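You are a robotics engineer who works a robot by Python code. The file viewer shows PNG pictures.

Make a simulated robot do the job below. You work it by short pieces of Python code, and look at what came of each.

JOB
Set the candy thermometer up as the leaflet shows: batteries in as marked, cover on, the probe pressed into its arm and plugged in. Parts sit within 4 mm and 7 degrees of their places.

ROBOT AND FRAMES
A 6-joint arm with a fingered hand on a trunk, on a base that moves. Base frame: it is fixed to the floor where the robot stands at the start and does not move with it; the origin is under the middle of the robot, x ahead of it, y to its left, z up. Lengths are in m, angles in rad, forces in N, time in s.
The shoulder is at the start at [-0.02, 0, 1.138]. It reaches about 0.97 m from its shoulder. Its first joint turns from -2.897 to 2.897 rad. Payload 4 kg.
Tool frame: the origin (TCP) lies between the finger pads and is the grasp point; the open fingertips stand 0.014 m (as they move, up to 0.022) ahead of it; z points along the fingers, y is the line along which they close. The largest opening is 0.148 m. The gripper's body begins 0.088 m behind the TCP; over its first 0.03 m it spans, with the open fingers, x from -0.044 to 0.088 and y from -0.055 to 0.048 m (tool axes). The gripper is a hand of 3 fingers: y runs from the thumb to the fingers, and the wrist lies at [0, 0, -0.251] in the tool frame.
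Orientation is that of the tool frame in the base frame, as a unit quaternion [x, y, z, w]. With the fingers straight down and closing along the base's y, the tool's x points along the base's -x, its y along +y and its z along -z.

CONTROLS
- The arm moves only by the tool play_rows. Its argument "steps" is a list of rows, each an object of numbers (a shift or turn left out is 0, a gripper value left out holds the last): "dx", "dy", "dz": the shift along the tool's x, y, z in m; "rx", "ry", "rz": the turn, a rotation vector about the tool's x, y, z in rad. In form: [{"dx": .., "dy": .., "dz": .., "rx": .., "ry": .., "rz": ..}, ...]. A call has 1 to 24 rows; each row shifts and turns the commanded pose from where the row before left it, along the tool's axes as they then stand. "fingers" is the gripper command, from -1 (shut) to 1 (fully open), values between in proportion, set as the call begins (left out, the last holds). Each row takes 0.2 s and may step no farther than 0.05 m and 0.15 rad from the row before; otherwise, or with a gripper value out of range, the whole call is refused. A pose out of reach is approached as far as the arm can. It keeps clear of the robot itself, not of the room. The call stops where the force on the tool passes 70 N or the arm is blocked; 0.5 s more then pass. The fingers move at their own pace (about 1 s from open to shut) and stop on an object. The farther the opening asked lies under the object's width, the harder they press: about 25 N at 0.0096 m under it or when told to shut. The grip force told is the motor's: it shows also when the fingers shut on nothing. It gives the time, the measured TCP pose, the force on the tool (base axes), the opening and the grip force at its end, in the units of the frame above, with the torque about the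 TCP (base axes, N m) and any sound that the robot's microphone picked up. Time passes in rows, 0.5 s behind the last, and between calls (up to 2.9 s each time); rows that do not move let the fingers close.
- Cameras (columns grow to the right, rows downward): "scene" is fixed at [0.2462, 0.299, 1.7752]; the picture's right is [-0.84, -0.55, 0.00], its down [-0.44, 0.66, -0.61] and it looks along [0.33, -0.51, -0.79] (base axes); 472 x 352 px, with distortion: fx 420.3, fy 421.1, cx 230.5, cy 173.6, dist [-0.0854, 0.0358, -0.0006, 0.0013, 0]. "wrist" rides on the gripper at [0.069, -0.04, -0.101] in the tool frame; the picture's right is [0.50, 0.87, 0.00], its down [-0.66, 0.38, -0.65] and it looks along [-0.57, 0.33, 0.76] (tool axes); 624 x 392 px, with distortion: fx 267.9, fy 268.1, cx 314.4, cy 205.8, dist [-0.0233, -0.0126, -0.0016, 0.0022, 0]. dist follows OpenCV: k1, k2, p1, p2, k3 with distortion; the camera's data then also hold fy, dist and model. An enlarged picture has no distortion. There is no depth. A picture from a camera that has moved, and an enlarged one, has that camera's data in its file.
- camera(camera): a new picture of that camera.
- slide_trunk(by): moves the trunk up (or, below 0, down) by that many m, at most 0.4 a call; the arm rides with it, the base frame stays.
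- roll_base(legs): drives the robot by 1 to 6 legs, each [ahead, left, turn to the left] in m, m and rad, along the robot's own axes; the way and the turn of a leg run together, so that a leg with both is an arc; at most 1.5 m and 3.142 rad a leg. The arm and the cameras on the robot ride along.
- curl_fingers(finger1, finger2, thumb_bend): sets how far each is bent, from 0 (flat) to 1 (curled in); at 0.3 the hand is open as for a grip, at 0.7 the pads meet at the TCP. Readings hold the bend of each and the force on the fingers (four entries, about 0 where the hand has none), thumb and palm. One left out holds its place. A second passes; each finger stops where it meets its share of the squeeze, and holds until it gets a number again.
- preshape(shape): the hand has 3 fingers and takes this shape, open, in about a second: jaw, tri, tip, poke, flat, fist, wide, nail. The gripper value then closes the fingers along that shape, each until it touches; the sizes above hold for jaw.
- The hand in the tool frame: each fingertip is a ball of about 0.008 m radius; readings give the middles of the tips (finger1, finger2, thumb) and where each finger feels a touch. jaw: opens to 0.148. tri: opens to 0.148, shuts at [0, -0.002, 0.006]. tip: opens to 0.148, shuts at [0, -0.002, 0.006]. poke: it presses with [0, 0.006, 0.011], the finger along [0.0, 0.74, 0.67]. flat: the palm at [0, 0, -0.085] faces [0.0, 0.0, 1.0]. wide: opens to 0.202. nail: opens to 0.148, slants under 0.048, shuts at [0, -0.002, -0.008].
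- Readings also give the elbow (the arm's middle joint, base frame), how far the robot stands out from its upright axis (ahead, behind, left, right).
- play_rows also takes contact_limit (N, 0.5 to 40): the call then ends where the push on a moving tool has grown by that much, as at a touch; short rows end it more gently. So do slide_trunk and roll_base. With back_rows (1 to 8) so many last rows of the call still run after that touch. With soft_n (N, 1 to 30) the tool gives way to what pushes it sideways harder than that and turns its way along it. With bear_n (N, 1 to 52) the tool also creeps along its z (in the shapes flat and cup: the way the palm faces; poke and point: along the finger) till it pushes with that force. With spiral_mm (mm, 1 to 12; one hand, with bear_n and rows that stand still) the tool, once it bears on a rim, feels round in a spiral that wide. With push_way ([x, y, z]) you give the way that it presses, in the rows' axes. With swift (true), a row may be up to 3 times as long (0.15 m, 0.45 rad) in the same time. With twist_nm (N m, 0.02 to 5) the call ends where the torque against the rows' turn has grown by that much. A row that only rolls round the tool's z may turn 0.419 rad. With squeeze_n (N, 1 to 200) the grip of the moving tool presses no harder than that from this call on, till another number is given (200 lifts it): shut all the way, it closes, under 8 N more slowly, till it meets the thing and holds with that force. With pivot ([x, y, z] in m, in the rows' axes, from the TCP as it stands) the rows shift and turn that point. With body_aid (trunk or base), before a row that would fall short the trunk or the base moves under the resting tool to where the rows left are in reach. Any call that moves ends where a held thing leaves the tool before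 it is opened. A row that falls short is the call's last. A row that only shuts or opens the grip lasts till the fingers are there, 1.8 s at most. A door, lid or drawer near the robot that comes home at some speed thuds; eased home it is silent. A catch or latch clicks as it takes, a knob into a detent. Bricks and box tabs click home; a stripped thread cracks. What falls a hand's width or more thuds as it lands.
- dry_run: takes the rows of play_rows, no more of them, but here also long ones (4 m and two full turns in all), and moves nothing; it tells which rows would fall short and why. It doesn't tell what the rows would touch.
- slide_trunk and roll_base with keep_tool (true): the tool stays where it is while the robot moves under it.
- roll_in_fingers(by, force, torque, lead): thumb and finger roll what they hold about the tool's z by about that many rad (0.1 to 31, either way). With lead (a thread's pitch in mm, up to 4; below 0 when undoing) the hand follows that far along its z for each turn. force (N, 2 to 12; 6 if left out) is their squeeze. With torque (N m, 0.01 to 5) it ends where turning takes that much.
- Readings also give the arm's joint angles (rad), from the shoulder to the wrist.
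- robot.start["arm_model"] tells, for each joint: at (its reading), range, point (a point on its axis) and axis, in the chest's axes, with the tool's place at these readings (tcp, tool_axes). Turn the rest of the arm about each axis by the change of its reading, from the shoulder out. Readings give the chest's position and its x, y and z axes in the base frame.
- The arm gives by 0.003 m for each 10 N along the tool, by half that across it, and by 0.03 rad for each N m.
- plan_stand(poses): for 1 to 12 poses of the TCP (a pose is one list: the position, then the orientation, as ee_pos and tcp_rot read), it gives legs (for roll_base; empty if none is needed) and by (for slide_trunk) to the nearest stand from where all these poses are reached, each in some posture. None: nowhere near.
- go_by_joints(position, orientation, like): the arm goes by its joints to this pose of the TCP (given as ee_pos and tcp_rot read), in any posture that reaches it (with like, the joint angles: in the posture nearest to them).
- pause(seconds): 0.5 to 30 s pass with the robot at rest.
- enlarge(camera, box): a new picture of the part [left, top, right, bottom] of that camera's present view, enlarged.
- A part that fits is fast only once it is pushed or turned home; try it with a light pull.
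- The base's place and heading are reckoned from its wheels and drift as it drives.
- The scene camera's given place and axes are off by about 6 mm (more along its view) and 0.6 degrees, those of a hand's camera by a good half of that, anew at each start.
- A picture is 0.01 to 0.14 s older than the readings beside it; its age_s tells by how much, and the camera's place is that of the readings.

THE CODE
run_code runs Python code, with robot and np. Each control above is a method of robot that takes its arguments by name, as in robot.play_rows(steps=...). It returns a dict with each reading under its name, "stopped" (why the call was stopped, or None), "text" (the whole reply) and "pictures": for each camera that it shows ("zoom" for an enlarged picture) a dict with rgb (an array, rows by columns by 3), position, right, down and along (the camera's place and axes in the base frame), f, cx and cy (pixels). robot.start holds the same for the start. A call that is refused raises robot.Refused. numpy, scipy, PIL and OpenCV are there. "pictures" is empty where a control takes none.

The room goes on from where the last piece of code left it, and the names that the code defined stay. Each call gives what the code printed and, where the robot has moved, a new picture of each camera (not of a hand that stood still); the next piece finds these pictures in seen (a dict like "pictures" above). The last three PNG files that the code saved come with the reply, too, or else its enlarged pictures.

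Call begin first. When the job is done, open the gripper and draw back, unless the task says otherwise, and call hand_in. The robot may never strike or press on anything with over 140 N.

Request:
begin()

```text
The code runs in /workdir/runs/start0.
time: 0.0
ee_pos: [0.2591, -0.3254, 1.1415]
tcp_rot: [0.0, 1.0, 0.0, 0.001]
ft_force: [0.7, 0.4, 0.2]
moment: [-0.01, -0.03, 0.0]
gripper_width: 0.148
grip_force: 0.0
shape: jaw
bend: [0.3, 0.3, 0.3]
finger forces: [0.0, 0.1, 0.0, 0.0, 0.0, 0.1]
fingertips: [[0.0715, 0.0408, 0.0058], [-0.0708, 0.0413, 0.0067], [0.0003, -0.0816, 0.0061]]
joint angles: [0.922, 0.091, 0.0, 1.834, 0.105, 1.147, -2.532]
elbow: [0.0667, -0.0572, 1.5016]
trunk travel left (down, up): [-0.286, 0.03]
robot x, y, heading: [-0.0027, 0.0004, -0.0]
stands out: [0.342, 0.269, 0.357, 0.417]
chest position: [-0.051, 0.0001, 1.1416]
chest axes: [[0.9929, 0.0, -0.1186], [0.0, 1.0, 0.0], [0.1186, 0.0, 0.9929]]
at 0 s; pictures: scene, wrist
```

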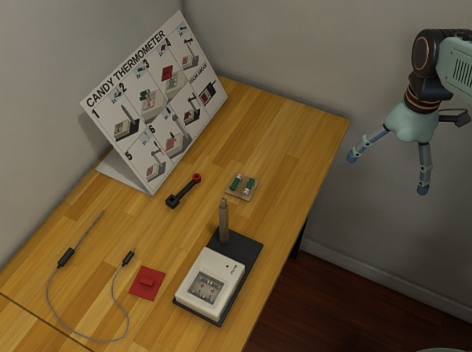

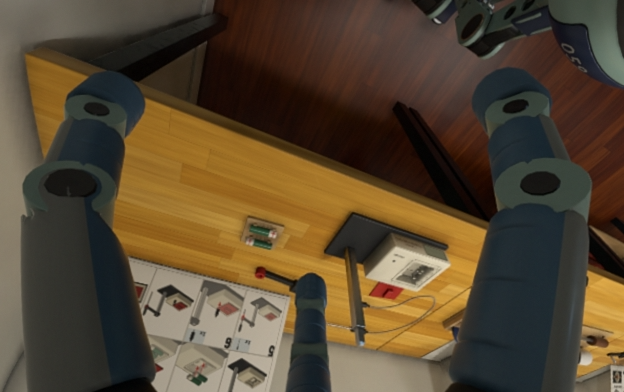

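```python
print(robot.start.keys())
print({k:v for k,v in robot.start.items() if k not in('pictures',)})
for k,p in robot.start['pictures'].items():
    print(k,{a:b for a,b in p.items() if a!='rgb'})
r=robot.enlarge(camera='scene',box=[70,0,240,200])
r=robot.enlarge(camera='scene',box=[150,160,280,335])
r=robot.enlarge(camera='scene',box=[30,200,180,350])
```

```text
dict_keys(['stopped', 'text', 'time', 'ee_pos', 'tcp_rot', 'ft_force', 'moment', 'gripper_width', 'grip_force', 'shape', 'bend', 'finger forces', 'fingertips', 'joint angles', 'elbow', 'trunk travel left (down, up)', 'robot x, y, heading', 'stands out', 'chest position', 'chest axes', 'pictures', 'arm_model'])
{'stopped': None, 'text': 'time: 0.0\nee_pos: [0.2591, -0.3254, 1.1415]\ntcp_rot: [0.0, 1.0, 0.0, 0.001]\nft_force: [0.7, 0.4, 0.2]\nmoment: [-0.01, -0.03, 0.0]\ngripper_width: 0.148\ngrip_force: 0.0\nshape: jaw\nbend: [0.3, 0.3, 0.3]\nfinger forces: [0.0, 0.1, 0.0, 0.0, 0.0, 0.1]\nfingertips: [[0.0715, 0.0408, 0.0058], [-0.0708, 0.0413, 0.0067], [0.0003, -0.0816, 0.0061]]\njoint angles: [0.922, 0.091, 0.0, 1.834, 0.105, 1.147, -2.532]\nelbow: [0.0667, -0.0572, 1.5016]\ntrunk travel left (down, up): [-0.286, 0.03]\nrobot x, y, heading: [-0.0027, 0.0004, -0.0]\nstands out: [0.342, 0.269, 0.357, 0.417]\nchest position: [-0.051, 0.0001, 1.1416]\nchest axes: [[0.9929, 0.0, -0.1186], [0.0, 1.0, 0.0], [0.1186, 0.0, 0.9929]]', 'time': 0.0, 'ee_pos': [0.2591, -0.3254, 1.1415], 'tcp_rot': [0.0, 1.0, 0.0, 0.001], 'ft_force': [0.7, 0.4, 0.2], 'moment': [-0.01, -0.03, 0.0], 'gripper_width': 0.148, 'grip_force': 0.0, 'shape': 'jaw', 'bend': [0.3, 0.3, 0.3], 'finger forces': [0.0, 0.1, 0.0, 0.0, 0.0, 0.1], 'fingertips': [[0.0715, 0.0408, 0.0058], [-0.0708, 0.0413, 0.0067], [0.0003, -0.0816, 0.0061]], 'joint angles':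 [0.922, 0.091, 0.0, 1.834, 0.105, 1.147, -2.532], 'elbow': [0.0667, -0.0572, 1.5016], 'trunk travel left (down, up)': [-0.286, 0.03], 'robot x, y, heading': [-0.0027, 0.0004, -0.0], 'stands out': [0.342, 0.269, 0.357, 0.417], 'chest position': [-0.051, 0.0001, 1.1416], 'chest axes': [[0.9929, 0.0, -0.1186], [0.0, 1.0, 0.0], [0.1186, 0.0, 0.9929]], 'arm_model': {'at': [0.92101, 0.09041, 0.0, 1.83382, 0.10472, 1.14668, -2.53177], 'range': [[-2.86234, 2.86234], [-1.46608, 2.05949], [0.0, 0.0], [0.03491, 2.56563], [-2.86234, 2.86234], [-2.00713, 2.00713], [-3.00197, 3.00197]], 'point': [[0.03, 0.0, -0.1675], [0.03, 0.0, 0.0], [0.0361, -0.0081, 0.1119], [0.0734, -0.0571, 0.3694], [0.1441, -0.1502, 0.3668], [0.2775, -0.3257, 0.2855], [0.2859, -0.3257, 0.216]], 'axis': [[0.0, 0.0, -1.0], [0.7962, 0.6051, 0.0], [0.0, 0.0, 0.0], [0.7962, 0.6051, 0.0], [0.5677, -0.747, -0.3461], [0.8137, 0.573, 0.098], [0.1195, 0.0, -0.9928]], 'slides': [False, False, False, False, False, False, False], 'tcp': [0.3075, -0.3257, 0.0366], 'tool_axes': [[-0.9928, -0.0003, -0.1195], [-0.0003, 1.0, 0.0], [0.1195, 0.0, -0.9928]]}}
scene {'position': array([0.2462, 0.299 , 1.7752]), 'right': array([-0.8356, -0.5493,  0.    ]), 'down': array([-0.4356,  0.6628, -0.609 ]), 'along': array([ 0.3345, -0.5089, -0.7931]), 'f': 420.3, 'cx': 230.5, 'cy': 173.6, 'fy': 421.1, 'dist': array([-0.0854,  0.0358, -0.0006,  0.0013,  0.    ]), 'model': 'radial', 'age_s': 0.111}
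wrist {'position': array([ 0.1909, -0.3662,  1.2421]), 'right': array([-0.5007,  0.8656,  0.0009]), 'down': array([0.6548, 0.3781, 0.6545]), 'along': array([ 0.5661,  0.3283, -0.7561]), 'f': 267.9, 'cx': 314.4, 'cy': 205.8, 'fy': 268.1, 'dist': array([-0.0233, -0.0126, -0.0016,  0.0022,  0.    ]), 'model': 'radial', 'age_s': 0.032}
at 0 s; pictures: 002_zoom.png, 003_zoom.png, 004_zoom.png
```

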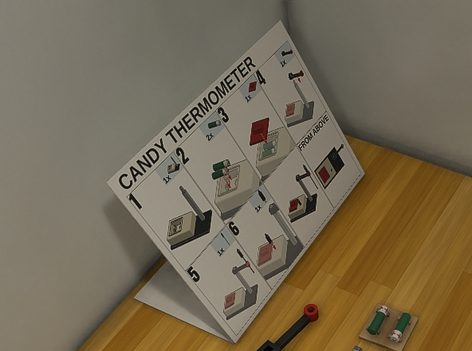

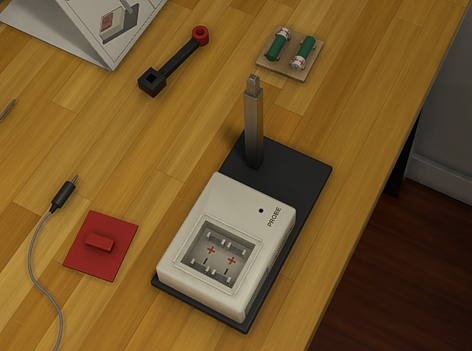

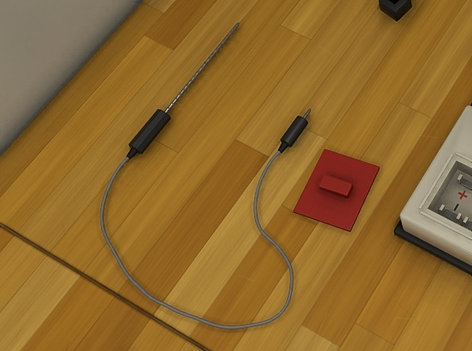

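```python
from PIL import Image
import cv2, os
def zs(cam,box,name=None,scale=2):
    r=robot.enlarge(camera=cam,box=box)
    p=r['pictures']['zoom']
    if name:
        im=Image.fromarray(p['rgb']); im=im.resize((im.width*scale,im.height*scale),Image.LANCZOS); im.save(name)
    return p
a=zs('scene',[90,70,175,150],'a.png')
b=zs('scene',[145,20,230,110],'b.png')
c=zs('scene',[115,110,205,195],'c.png')
print({k:v for k,v in a.items() if k!='rgb'}, a['rgb'].shape)
```

```text
{'position': array([0.2462, 0.299 , 1.7752]), 'right': array([-0.8356, -0.5493,  0.    ]), 'down': array([-0.4356,  0.6628, -0.609 ]), 'along': array([ 0.3345, -0.5089, -0.7931]), 'f': 1812.0, 'cx': 663.2, 'cy': 452.3, 'age_s': 0.111} (351, 472, 3)
at 0 s; pictures: a.png, b.png, c.png
```

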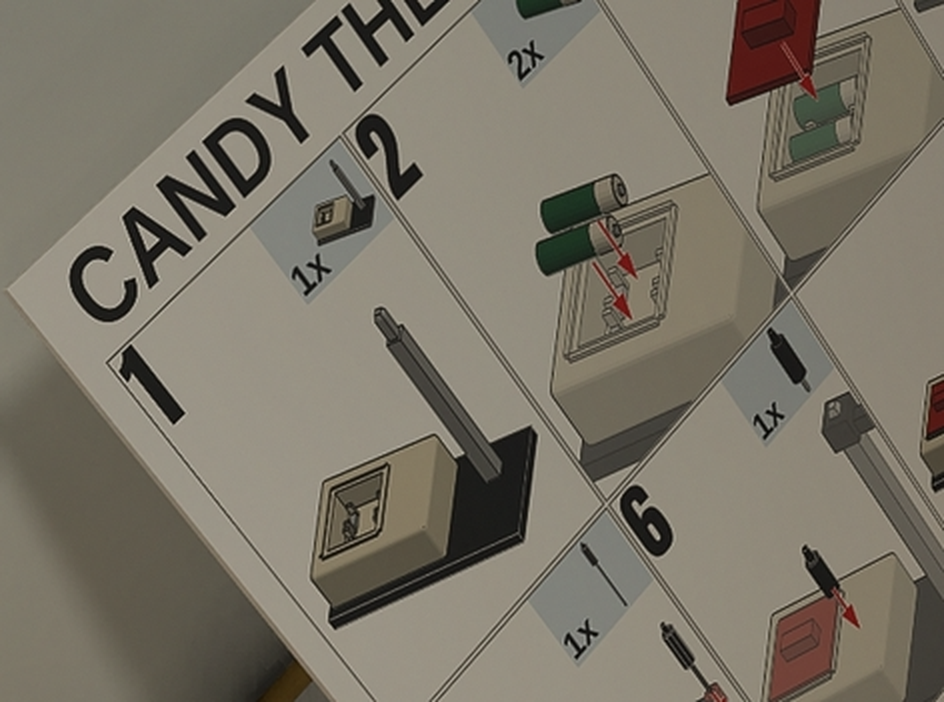

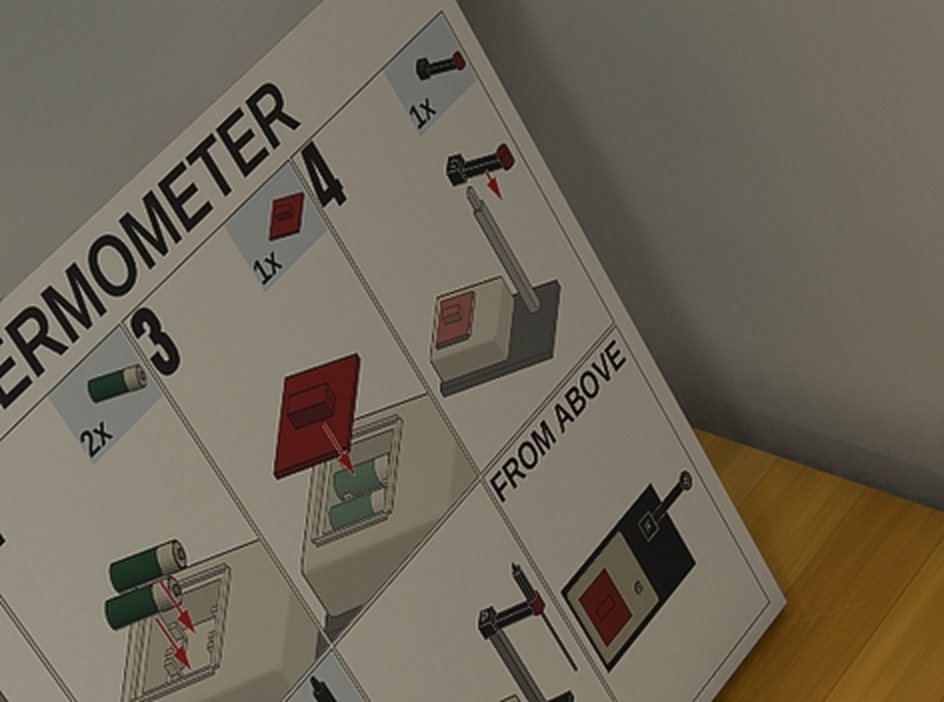

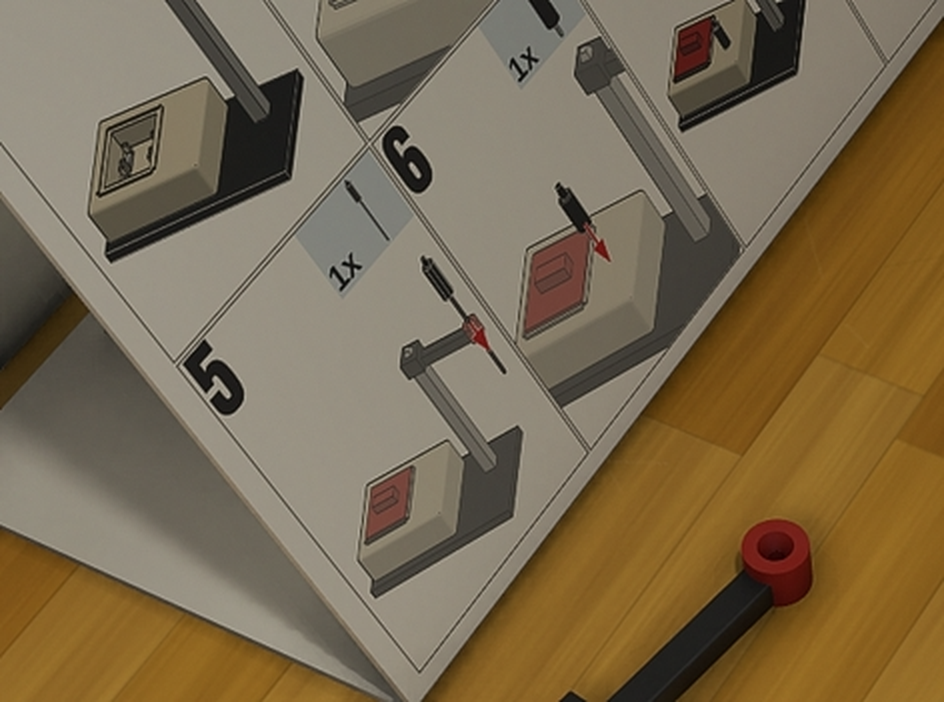

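```python
from scipy.spatial.transform import Rotation as Rot
np.set_printoptions(precision=4,suppress=True,linewidth=160)
def ray(p,uv):
    u,v=uv
    fy=p.get('fy',p['f'])
    if 'dist' in p and p['dist'] is not None:
        K=np.array([[p['f'],0,p['cx']],[0,fy,p['cy']],[0,0,1]])
        x,y=cv2.undistortPoints(np.array([[[u,v]]],float),K,np.array(p['dist'],float))[0,0]
    else:
        x,y=(u-p['cx'])/p['f'],(v-p['cy'])/fy
    d=np.array(p['along'])+x*np.array(p['right'])+y*np.array(p['down'])
    return np.array(p['position'],float),d/np.linalg.norm(d)
def onz(p,uv,z):
    o,d=ray(p,uv); return o+d*(z-o[2])/d[2]
def tri(*obs):
    A=np.zeros((3,3));b=np.zeros(3);R=[]
    for p,uv in obs:
        o,d=ray(p,uv);M=np.eye(3)-np.outer(d,d);A+=M;b+=M@o;R.append((o,M))
    X=np.linalg.solve(A,b)
    return X,np.array([np.linalg.norm(M@(X-o)) for o,M in R])
def proj(p,X):
    X=np.atleast_2d(X)-np.array(p['position'])
    c=np.stack([X@p['right'],X@p['down'],X@p['along']],1)
    fy=p.get('fy',p['f'])
    K=np.array([[p['f'],0,p['cx']],[0,fy,p['cy']],[0,0,1]])
    D=np.array(p['dist'],float) if 'dist' in p else np.zeros(5)
    return cv2.projectPoints(c,np.zeros(3),np.zeros(3),K,D)[0][:,0]
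S1=zs('scene',[175,255,245,320],'a.png')
S2=zs('scene',[205,165,275,215],'b.png')
W1=zs('wrist',[230,195,460,360],'c.png')
```

```text
at 0 s; pictures: a.png, b.png, c.png
```

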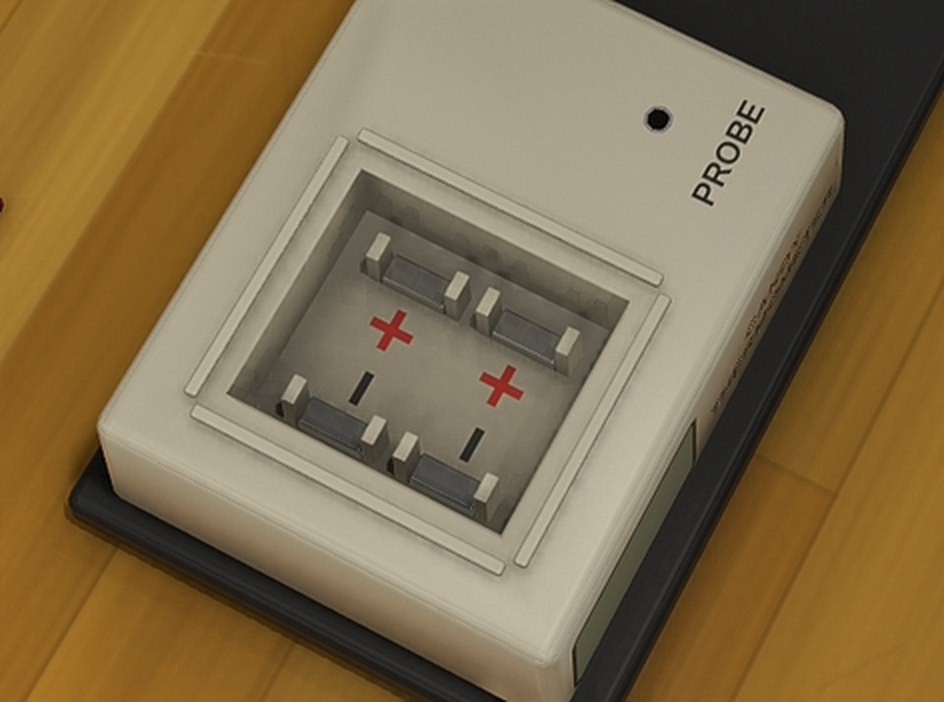

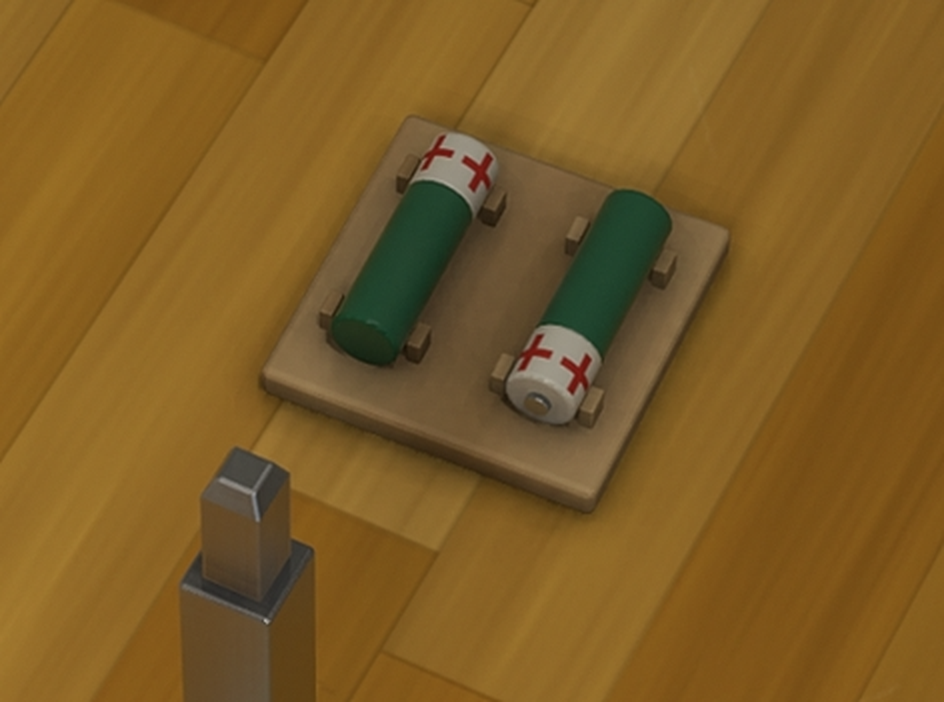

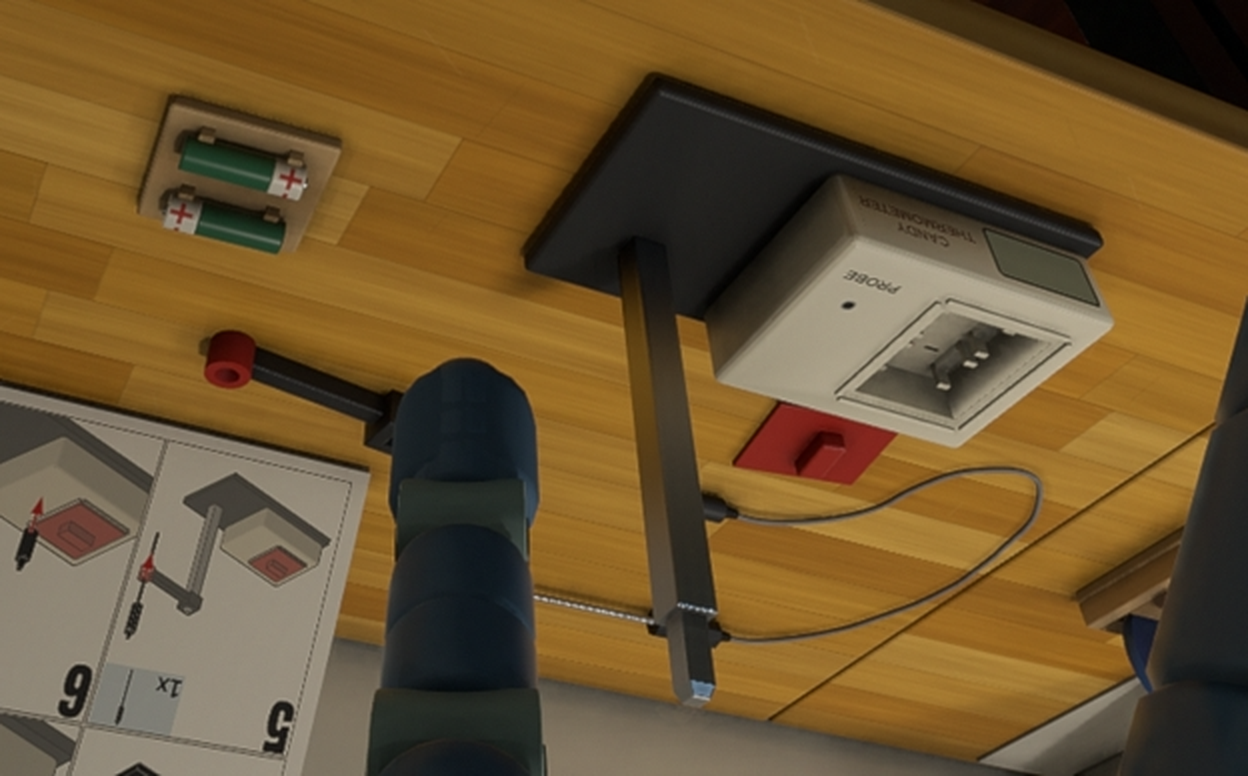

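```python
def h(u,v,s=2): return ((u+.5)/s-.5,(v+.5)/s-.5)
print('socket',tri((S1,h(657,119)),(W1,h(848,305))))
print('posttop',tri((S2,h(249,469)),(W1,h(701,690))))
print('tray c1',tri((S2,h(730,232)),(W1,h(172,98))))
print('tray c2',tri((S2,h(596,497)),(W1,h(341,146))))
sc=robot.start['pictures']['scene']
print('ring',tri((c,h(776,546)),(W1,h(228,372))))
```

```text
socket (array([ 0.471 , -0.0291,  0.9265]), array([0.0006, 0.0006]))
posttop (array([ 0.5202, -0.0914,  1.0728]), array([0.0011, 0.0011]))
tray c1 (array([ 0.5499, -0.3016,  0.8738]), array([0.0017, 0.0017]))
tray c2 (array([ 0.5378, -0.2313,  0.8769]), array([0.0015, 0.0015]))
ring (array([ 0.6925, -0.2151,  0.8894]), array([0.0025, 0.0025]))
at 0 s; pictures: none, as the robot has not moved
```

```python
for n,uv,z in [('probe tip',(103,212),.875),('probe handle',(66,258),.877),('plug',(128,258),.875),('cover',(147,283),.88),('arm sq',(172,200),.89),('ring',(197,177),.89),('leaf BL',(152,195),.87),('leaf BR',(228,97),.87),('leaf TL',(80,103),1.05),('tab corner',(349,120),.87),('tab edge',(243,350),.87),('wall',(0,270),.87),('cord',(100,341),.87),('bay',(206,287),.926)]:
    print(n,onz(sc,uv,z))
print(tri((sc,(152,195)),(W1,h(368,468))))
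import inspect
print([m for m in dir(robot) if not m.startswith('_')])
```

```text
probe tip [0.8296 0.0026 0.875 ]
probe handle [0.8127 0.1474 0.877 ]
plug [0.6904 0.0637 0.875 ]
cover [0.6107 0.0879 0.88  ]
arm sq [ 0.6974 -0.1169  0.89  ]
ring [ 0.6873 -0.2109  0.89  ]
leaf BL [ 0.7613 -0.1096  0.87  ]
leaf BR [ 0.8022 -0.5324  0.87  ]
leaf TL [ 0.9949 -0.1447  1.05  ]
tab corner [ 0.4401 -0.6501  0.87  ]
tab edge [0.3531 0.0895 0.87  ]
wall [0.9264 0.2583 0.87  ]
cord [0.6141 0.2424 0.87  ]
bay [0.4815 0.0359 0.926 ]
(array([ 0.7591, -0.108 ,  0.876 ]), array([0.0013, 0.0013]))
['Refused', 'start']
at 0 s; pictures: none, as the robot has not moved
```

```python
ST={'r':robot.start}
R0=Rot.from_quat([0,1,0,0])
def Rz(a): return Rot.from_rotvec([0,0,a])
def down(psi): return Rz(psi)*R0
def cur():
    r=ST['r']; return np.array(r['ee_pos'],float),Rot.from_quat(r['tcp_rot'])
def show(r,full=False):
    if full: print(r['text']); return
    print('t',r['time'],'pos',r['ee_pos'],'q',r['tcp_rot'],'F',r['ft_force'],'M',r['moment'],'w',r['gripper_width'],'g',r['grip_force'],'stop',r['stopped'])
def call(name,quiet=False,**kw):
    r=getattr(robot,name)(**kw)
    if 'ee_pos' in r: ST['r']=r
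    if not quiet: show(r)
    return r
def mkrows(p0,Ra,p1,Rb,ds=0.04,dr=0.13,rv=None):
    p1=np.array(p1,float)
    if rv is None: rv=(Rb*Ra.inv()).as_rotvec()
    n=max(1,int(np.ceil(max(np.linalg.norm(p1-p0)/ds,np.linalg.norm(rv)/dr))))
    rows=[];Rp=Ra;pp=p0
    for i in range(1,n+1):
        Ri=Rot.from_rotvec(np.array(rv)*i/n)*Ra; pi=p0+(p1-p0)*i/n
        d=Rp.inv().apply(pi-pp); w=(Rp.inv()*Ri).as_rotvec()
        rows.append(dict(dx=float(d[0]),dy=float(d[1]),dz=float(d[2]),rx=float(w[0]),ry=float(w[1]),rz=float(w[2])))
        Rp=Ri;pp=pi
    return rows
def move(p=None,R=None,ds=0.04,dr=0.13,rv=None,quiet=False,**kw):
    p0,Ra=cur()
    if p is None:p=p0
    if R is None:R=Ra
    rows=mkrows(p0,Ra,p,R,ds,dr,rv)
    for i in range(0,len(rows),24):
        r=call('play_rows',quiet=True,steps=rows[i:i+24],**kw)
        if r['stopped']: break
    if not quiet: show(r)
    return r
def dry(p,R,rv=None):
    p0,Ra=cur(); rows=mkrows(p0,Ra,p,R,0.1,0.3,rv)
    r=robot.dry_run(steps=rows); print(r['text']); return r
dry([0.42,-0.25,1.17],down(-np.pi/2))
```

```text
every row is in reach
fingertips at the last pose, as now bent (base frame): [[0.461, -0.179, 1.164], [0.461, -0.321, 1.164], [0.338, -0.25, 1.164]]
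at 0 s; pictures: scene, wrist
```

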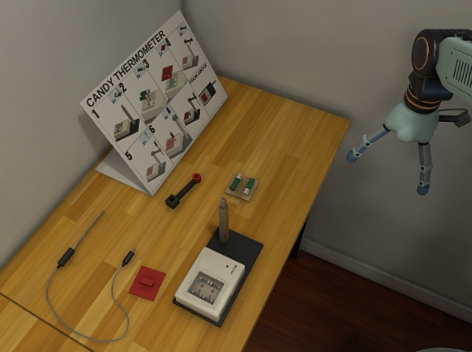

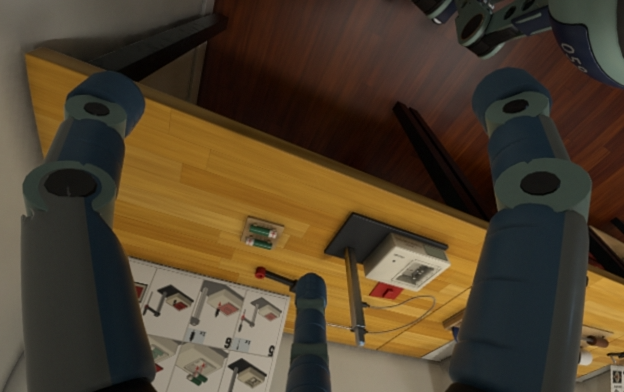

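```python
move([0.42,-0.28,1.15],down(-np.pi/2))
r=call('preshape',shape='nail'); show(r,1)
Z=dict(dx=0.0)
for f in [-0.3,-0.5,-0.6,-0.7,-0.8,-0.9,-1.0,-0.6]:
    r=call('play_rows',quiet=True,steps=[Z]*3,fingers=f)
    print(f,r['gripper_width'],r['fingertips'],r['bend'])
p=zs('scene',[230,40,400,200],'a.png')
```

```text
t 3.1 pos [0.4214, -0.2805, 1.15] q [0.707, 0.707, 0.0, -0.001] F [-0.6, -0.9, -0.7] M [0.0, 0.02, 0.0] w 0.148 g 0.1 stop None
t 4.0 pos [0.4212, -0.2805, 1.1501] q [0.706, 0.708, 0.001, -0.001] F [0.5, -0.8, 0.6] M [-0.01, -0.03, -0.03] w 0.148 g 0.1 stop None
time: 4.0
ee_pos: [0.4212, -0.2805, 1.1501]
tcp_rot: [0.706, 0.708, 0.001, -0.001]
ft_force: [0.5, -0.8, 0.6]
moment: [-0.01, -0.03, -0.03]
gripper_width: 0.148
grip_force: 0.1
shape: nail
bend: [0.3, 0.3, 0.3]
finger forces: [0.1, 0.0, 0.0, 0.0, 0.0, 0.1]
fingertips: [[0.0715, 0.0408, 0.0058], [-0.0708, 0.0413, 0.0067], [0.0003, -0.0816, 0.0061]]
joint angles: [0.604, 0.304, 0.0, 1.473, 0.072, 1.269, -0.623]
elbow: [0.1425, -0.0833, 1.4691]
trunk travel left (down, up): [-0.286, 0.03]
robot x, y, heading: [-0.0027, 0.0004, -0.0]
stands out: [0.475, 0.269, 0.357, 0.363]
chest position: [-0.051, 0.0001, 1.1416]
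chest axes: [[0.9929, 0.0, -0.1186], [0.0, 1.0, 0.0], [0.1186, 0.0, 0.9929]]
-0.3 0.0516 [[0.0285, 0.017, -0.0065], [-0.0283, 0.016, -0.0059], [-0.0005, -0.0335, -0.0066]] [0.59, 0.59, 0.48]
-0.5 0.0375 [[0.0234, 0.0134, -0.0078], [-0.0233, 0.0123, -0.009], [0.0006, -0.0273, -0.0084]] [0.64, 0.64, 0.53]
-0.6 0.0289 [[0.0189, 0.0112, -0.0083], [-0.0191, 0.0111, -0.0078], [-0.0003, -0.0236, -0.0086]] [0.67, 0.67, 0.55]
-0.7 0.0215 [[0.0161, 0.0089, -0.0076], [-0.0156, 0.0101, -0.0082], [0.0002, -0.0179, -0.0095]] [0.7, 0.7, 0.57]
-0.8 0.0149 [[0.0131, 0.0086, -0.008], [-0.0129, 0.0088, -0.0081], [0.0007, -0.0147, -0.0087]] [0.71, 0.71, 0.59]
-0.9 0.0072 [[0.0089, 0.004, -0.0092], [-0.0092, 0.0057, -0.0097], [-0.0002, -0.0112, -0.0083]] [0.73, 0.73, 0.61]
-1.0 0.0 [[0.0056, 0.0033, -0.0088], [-0.0062, 0.0034, -0.0094], [-0.0009, -0.006, -0.0089]] [0.75, 0.75, 0.85]
-0.6 0.0291 [[0.0203, 0.0108, -0.0083], [-0.0203, 0.0116, -0.0083], [0.0002, -0.0227, -0.0084]] [0.67, 0.67, 0.55]
at 16 s; pictures: scene, wrist, a.png
```

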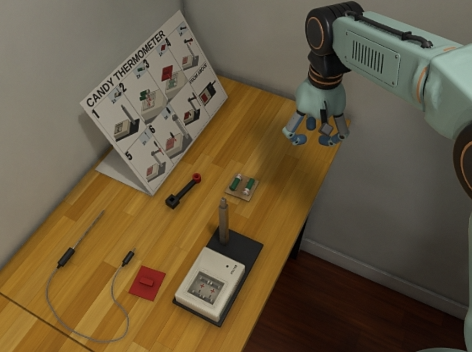

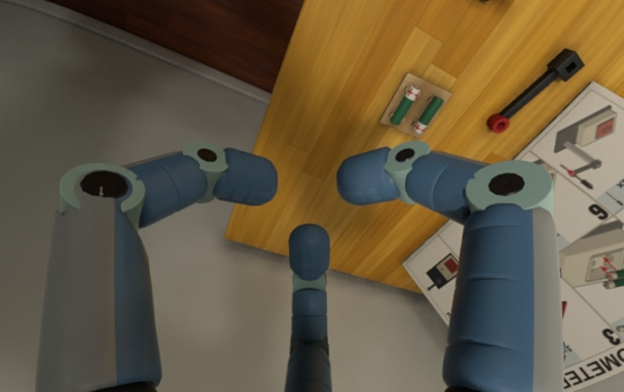

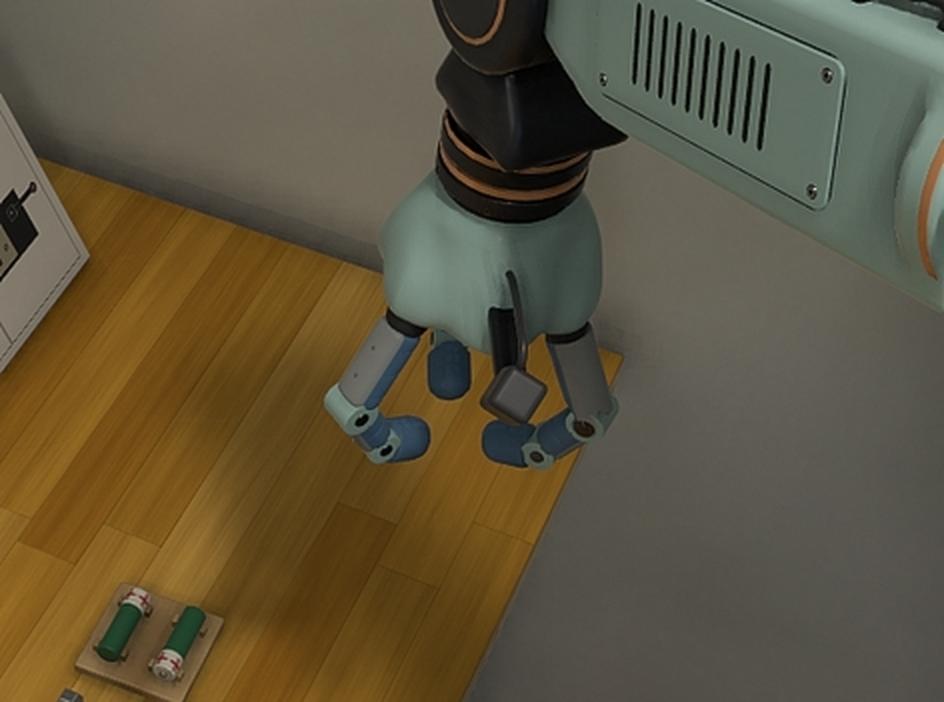

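```python
def tile(ims,name,cols=2,scale=1.5):
    ims=[Image.fromarray(i['rgb'] if isinstance(i,dict) else i) for i in ims]
    w=max(i.width for i in ims);hh=max(i.height for i in ims)
    rows=(len(ims)+cols-1)//cols
    o=Image.new('RGB',(w*cols,hh*rows))
    for k,i in enumerate(ims):o.paste(i,((k%cols)*w,(k//cols)*hh))
    o.resize((int(o.width*scale),int(o.height*scale)),Image.LANCZOS).save(name)
ims=[]
for sh in ['tip','jaw']:
    r=call('preshape',shape=sh,quiet=True)
    for f in [-0.3,-0.6,-0.7,-0.8,-0.9,-1.0,-0.8]:
        r=call('play_rows',quiet=True,steps=[Z]*3,fingers=f)
        print(sh,f,r['gripper_width'],r['fingertips'],r['bend'])
    ims+= [zs('scene',[270,75,370,165]),r['pictures']['wrist']]
tile(ims,'a.png',scale=1)
```

```text
tip -0.3 0.0512 [[0.0298, 0.0172, 0.0061], [-0.029, 0.0166, 0.0062], [-0.0003, -0.0334, 0.006]] [0.56, 0.56, 0.56]
tip -0.6 0.0287 [[0.0194, 0.0109, 0.006], [-0.019, 0.0114, 0.0052], [-0.0005, -0.0232, 0.0064]] [0.62, 0.62, 0.62]
tip -0.7 0.0214 [[0.0158, 0.0086, 0.0063], [-0.0161, 0.0091, 0.0058], [0.0002, -0.0188, 0.0055]] [0.64, 0.65, 0.64]
tip -0.8 0.0146 [[0.0136, 0.0066, 0.006], [-0.0133, 0.0081, 0.0062], [-0.0006, -0.0145, 0.0062]] [0.66, 0.66, 0.66]
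tip -0.9 0.0067 [[0.0089, 0.0046, 0.0056], [-0.0093, 0.0052, 0.006], [-0.0002, -0.011, 0.0063]] [0.69, 0.68, 0.68]
tip -1.0 0.0002 [[0.0048, 0.0027, 0.0046], [-0.0046, 0.0031, 0.0062], [0.0003, -0.0048, 0.0052]] [0.71, 0.71, 0.71]
tip -0.8 0.0151 [[0.0143, 0.0076, 0.0061], [-0.0142, 0.0076, 0.0056], [0.0006, -0.0149, 0.0054]] [0.66, 0.66, 0.66]
Traceback (most recent call last):
  File "code8", line 15, in <module>
    ims+= [zs('scene',[270,75,370,165]),r['pictures']['wrist']]
                                        ~~~~~~~~~~~~~^^^^^^^^^
KeyError: 'wrist'
at 27 s; pictures: scene, wrist, 033_zoom.png
```

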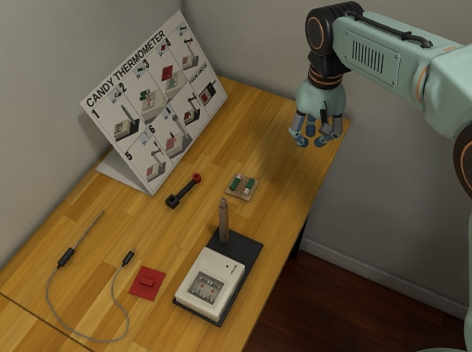

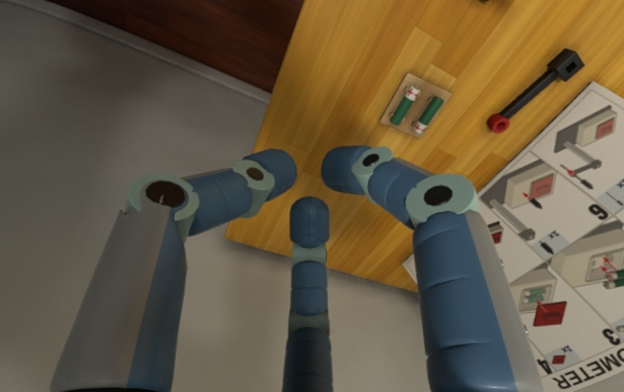

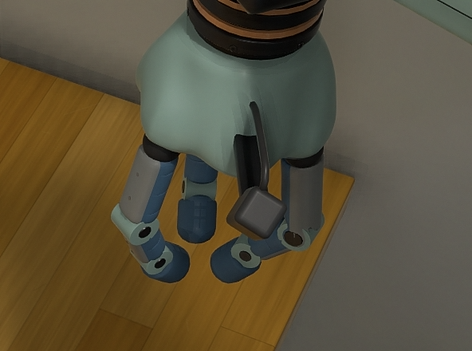

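```python
def cam(c='wrist'):
    return robot.camera(camera=c)['pictures'][c]
ims=[zs('scene',[280,90,360,155]),cam()]
for sh in ['jaw']:
    r=call('preshape',shape=sh,quiet=True)
    for f in [-0.3,-0.6,-0.7,-0.8,-0.9,-1.0,-0.8]:
        r=call('play_rows',quiet=True,steps=[Z]*3,fingers=f)
        print(sh,f,r['gripper_width'],r['fingertips'],r['bend'])
    ims+= [zs('scene',[280,90,360,155]),cam()]
tile(ims,'a.png',scale=1)
```

```text
jaw -0.3 0.0508 [[0.0291, 0.0168, 0.0062], [-0.0287, 0.0165, 0.0057], [-0.0005, -0.0346, 0.0061]] [0.56, 0.56, 0.56]
jaw -0.6 0.0295 [[0.0192, 0.0112, 0.0049], [-0.0194, 0.0114, 0.006], [-0.0003, -0.0218, 0.0058]] [0.63, 0.62, 0.62]
jaw -0.7 0.0222 [[0.0154, 0.009, 0.0071], [-0.016, 0.0089, 0.0057], [-0.0004, -0.0198, 0.006]] [0.64, 0.64, 0.64]
jaw -0.8 0.0146 [[0.0127, 0.0067, 0.0059], [-0.0127, 0.0066, 0.0055], [0.0002, -0.0148, 0.0061]] [0.66, 0.67, 0.66]
jaw -0.9 0.0085 [[0.0095, 0.0047, 0.0064], [-0.0102, 0.0066, 0.0053], [-0.0004, -0.0115, 0.0056]] [0.69, 0.68, 0.68]
jaw -1.0 0.0 [[0.0049, 0.0041, 0.0061], [-0.0042, 0.0033, 0.006], [0.0002, -0.0053, 0.0064]] [0.71, 0.71, 0.7]
jaw -0.8 0.0151 [[0.0135, 0.0069, 0.0059], [-0.0128, 0.0073, 0.0062], [0.0005, -0.0162, 0.0065]] [0.66, 0.66, 0.66]
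at 39 s; pictures: scene, wrist, a.png
```

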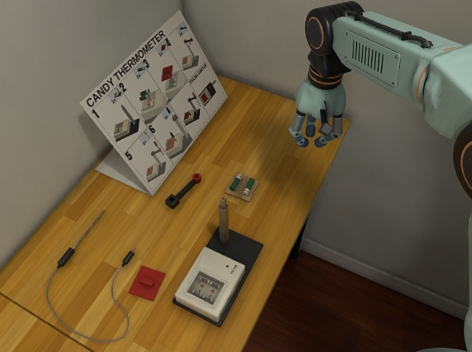

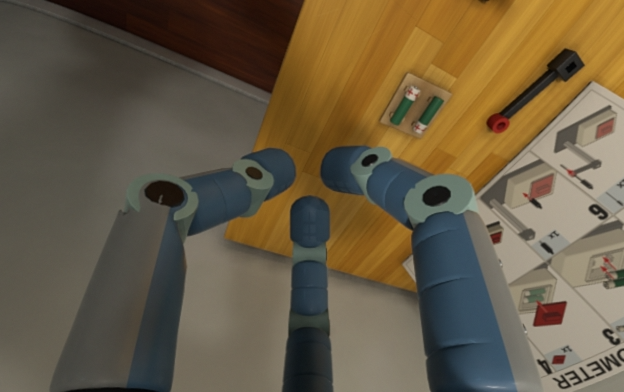

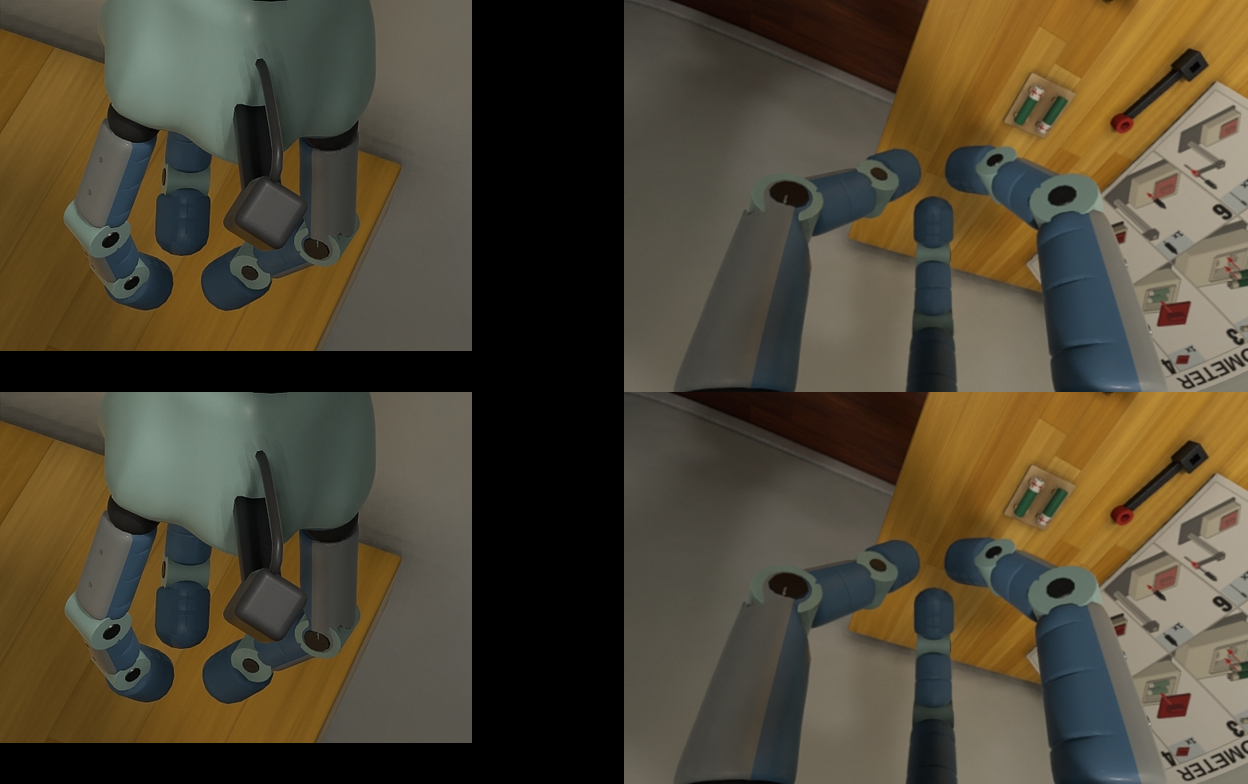

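```python
CAMP=np.array([0.069,-0.04,-0.101])
V={}
def snap(name,box=None):
    p=cam() if box is None else zs('wrist',box)
    p=dict(p); p['tp'],p['tR']=cur(); V[name]=p
    return p
def settle(): return call('play_rows',quiet=True,steps=[Z]*2)
def save(p,name,scale=2):
    im=Image.fromarray(p['rgb']); im.resize((int(im.width*scale),int(im.height*scale)),Image.LANCZOS).save(name)
call('play_rows',steps=[Z]*4,fingers=1)
move([0.52,-0.22,1.13],down(-np.pi/2)); settle(); snap('v0')
move([0.50,0.10,1.13],down(-np.pi/2)); settle(); snap('v1')
move([0.42,0.0,1.13],down(0)); settle(); snap('v2')
move([0.58,0.05,1.13],down(-np.pi/2));move([0.58,0.05,1.13],down(-np.pi)); settle(); snap('v3')
tile([V[k] for k in['v0','v1','v2','v3']],'a.png',scale=1.2)
print(ST['r']['joint angles'])
```

```text
t 40.8 pos [0.4212, -0.2806, 1.1501] q [0.706, 0.708, 0.001, -0.001] F [0.7, 1.1, -0.8] M [0.05, 0.0, 0.03] w 0.1464 g 0.0 stop None
t 41.8 pos [0.5208, -0.2178, 1.1276] q [0.706, 0.708, -0.001, -0.002] F [0.1, 0.3, 0.0] M [-0.01, 0.02, 0.01] w 0.1464 g 0.1 stop None
t 44.3 pos [0.4991, 0.0987, 1.1295] q [0.709, 0.705, -0.001, 0.001] F [-0.5, -0.2, -0.4] M [0.0, -0.03, -0.01] w 0.1464 g 0.0 stop None
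t 47.8 pos [0.4209, -0.001, 1.1292] q [0.0, 1.0, -0.002, -0.001] F [0.4, 0.5, -0.4] M [0.0, 0.01, -0.03] w 0.1464 g 0.0 stop None
t 51.2 pos [0.5795, 0.0526, 1.1301] q [0.706, 0.708, -0.001, -0.003] F [0.0, 0.5, -0.1] M [0.02, -0.01, -0.01] w 0.1464 g 0.0 stop None
t 54.2 pos [0.5806, 0.0502, 1.1303] q [1.0, -0.003, 0.001, -0.001] F [0.0, 0.2, 0.1] M [0.0, -0.05, 0.02] w 0.1464 g 0.1 stop None
[-0.087, 0.529, 0.0, 1.126, -0.012, 1.367, 1.662]
at 55 s; pictures: scene, wrist, a.png
```

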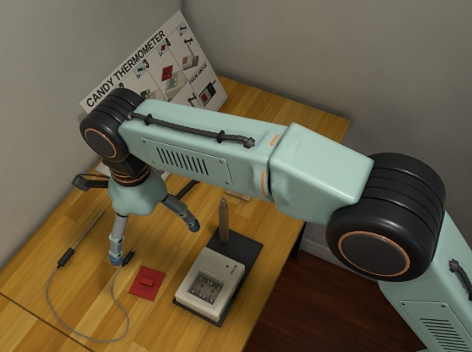

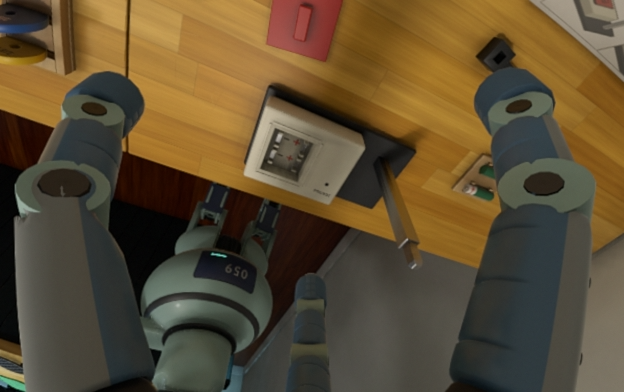

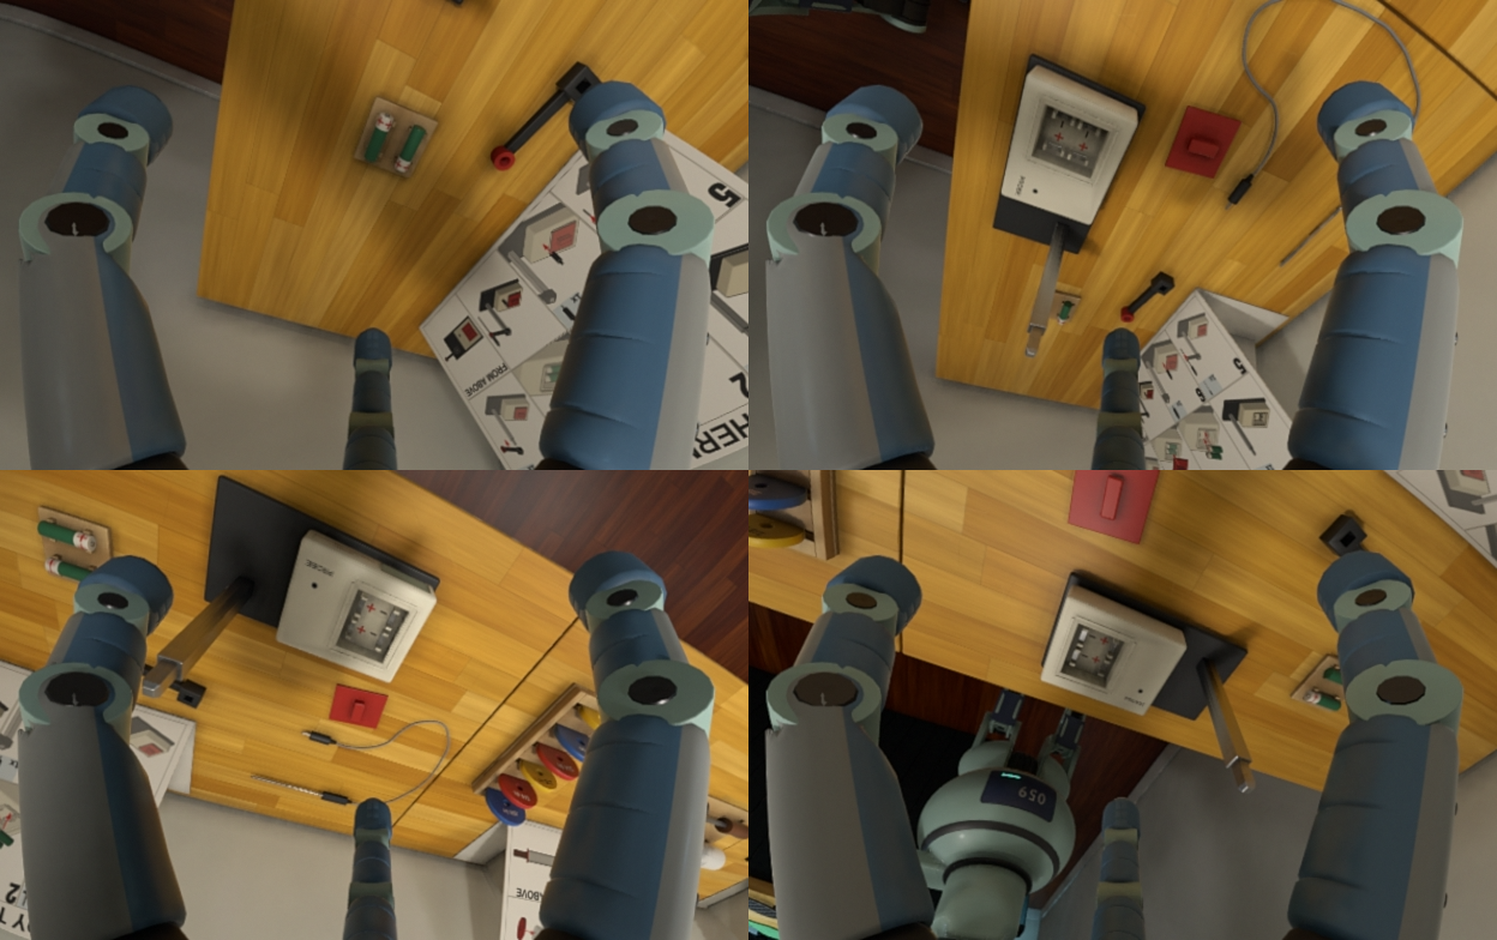

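```python
def zoomat(name,X,half=0.06,full=None):
    f=cam() if full is None else full
    uv=proj(f,X)[0]; dist=np.dot(np.array(X)-f['position'],f['along'])
    hw=max(52,268*half/dist*1.59); hh=hw*392/624
    u=np.clip(uv[0],hw,624-hw);v=np.clip(uv[1],hh,392-hh)
    return snap(name,[int(u-hw),int(v-hh),int(u+hw),int(v+hh)])
DEV=np.array([0.478,0.012,0.92])
zoomat('d0',DEV)
poses=[([0.50,0.06,1.03],-np.pi),([0.48,0.07,1.03],-2.3),([0.48,0.07,1.03],-np.pi/2),([0.47,0.07,1.0],-0.8),([0.45,0.05,1.03],0),([0.45,0.05,1.13],0),([0.46,-0.02,1.13],0.9),([0.48,0.08,1.13],-1.2)]
for i,(p,psi) in enumerate(poses):
    r=move(p,down(psi),contact_limit=None) if False else move(p,down(psi))
    if r['stopped']:break
    settle(); zoomat('d%d'%(i+1),DEV)
tile([V['d%d'%i] for i in range(9)],'a.png',cols=3,scale=1)
```

```text
t 56.0 pos [0.4998, 0.0584, 1.0318] q [1.0, -0.001, 0.001, 0.001] F [0.1, -0.2, 0.1] M [0.01, 0.0, -0.03] w 0.1464 g 0.1 stop None
t 58.3 pos [0.4793, 0.0697, 1.0287] q [0.911, 0.413, 0.003, 0.002] F [1.2, 0.1, 0.8] M [-0.01, 0.02, -0.02] w 0.1464 g 0.2 stop None
t 60.5 pos [0.4816, 0.0707, 1.0291] q [0.709, 0.705, 0.001, 0.003] F [-0.6, 0.1, -0.3] M [-0.01, -0.01, -0.03] w 0.1464 g 0.0 stop None
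t 62.6 pos [0.4688, 0.0694, 1.0002] q [0.385, 0.923, 0.0, -0.004] F [0.5, 0.3, 0.2] M [0.03, 0.01, -0.01] w 0.1464 g 0.1 stop None
t 65.0 pos [0.4497, 0.049, 1.0308] q [-0.002, 1.0, -0.001, -0.001] F [0.5, -0.3, -0.8] M [0.02, -0.01, -0.03] w 0.1464 g 0.1 stop None
t 66.6 pos [0.449, 0.0512, 1.1297] q [0.0, 1.0, -0.001, 0.002] F [0.4, 0.4, -0.3] M [-0.01, -0.01, 0.02] w 0.1464 g 0.1 stop None
t 68.8 pos [0.4605, -0.0187, 1.1311] q [-0.437, 0.899, 0.0, 0.002] F [-0.1, 0.0, 0.3] M [0.03, 0.01, 0.01] w 0.1464 g 0.0 stop None
t 73.4 pos [0.4799, 0.0791, 1.1284] q [0.566, 0.824, -0.003, -0.001] F [-0.5, 0.5, -0.3] M [-0.02, -0.01, -0.02] w 0.1464 g 0.0 stop None
at 74 s; pictures: scene, wrist, a.png
```

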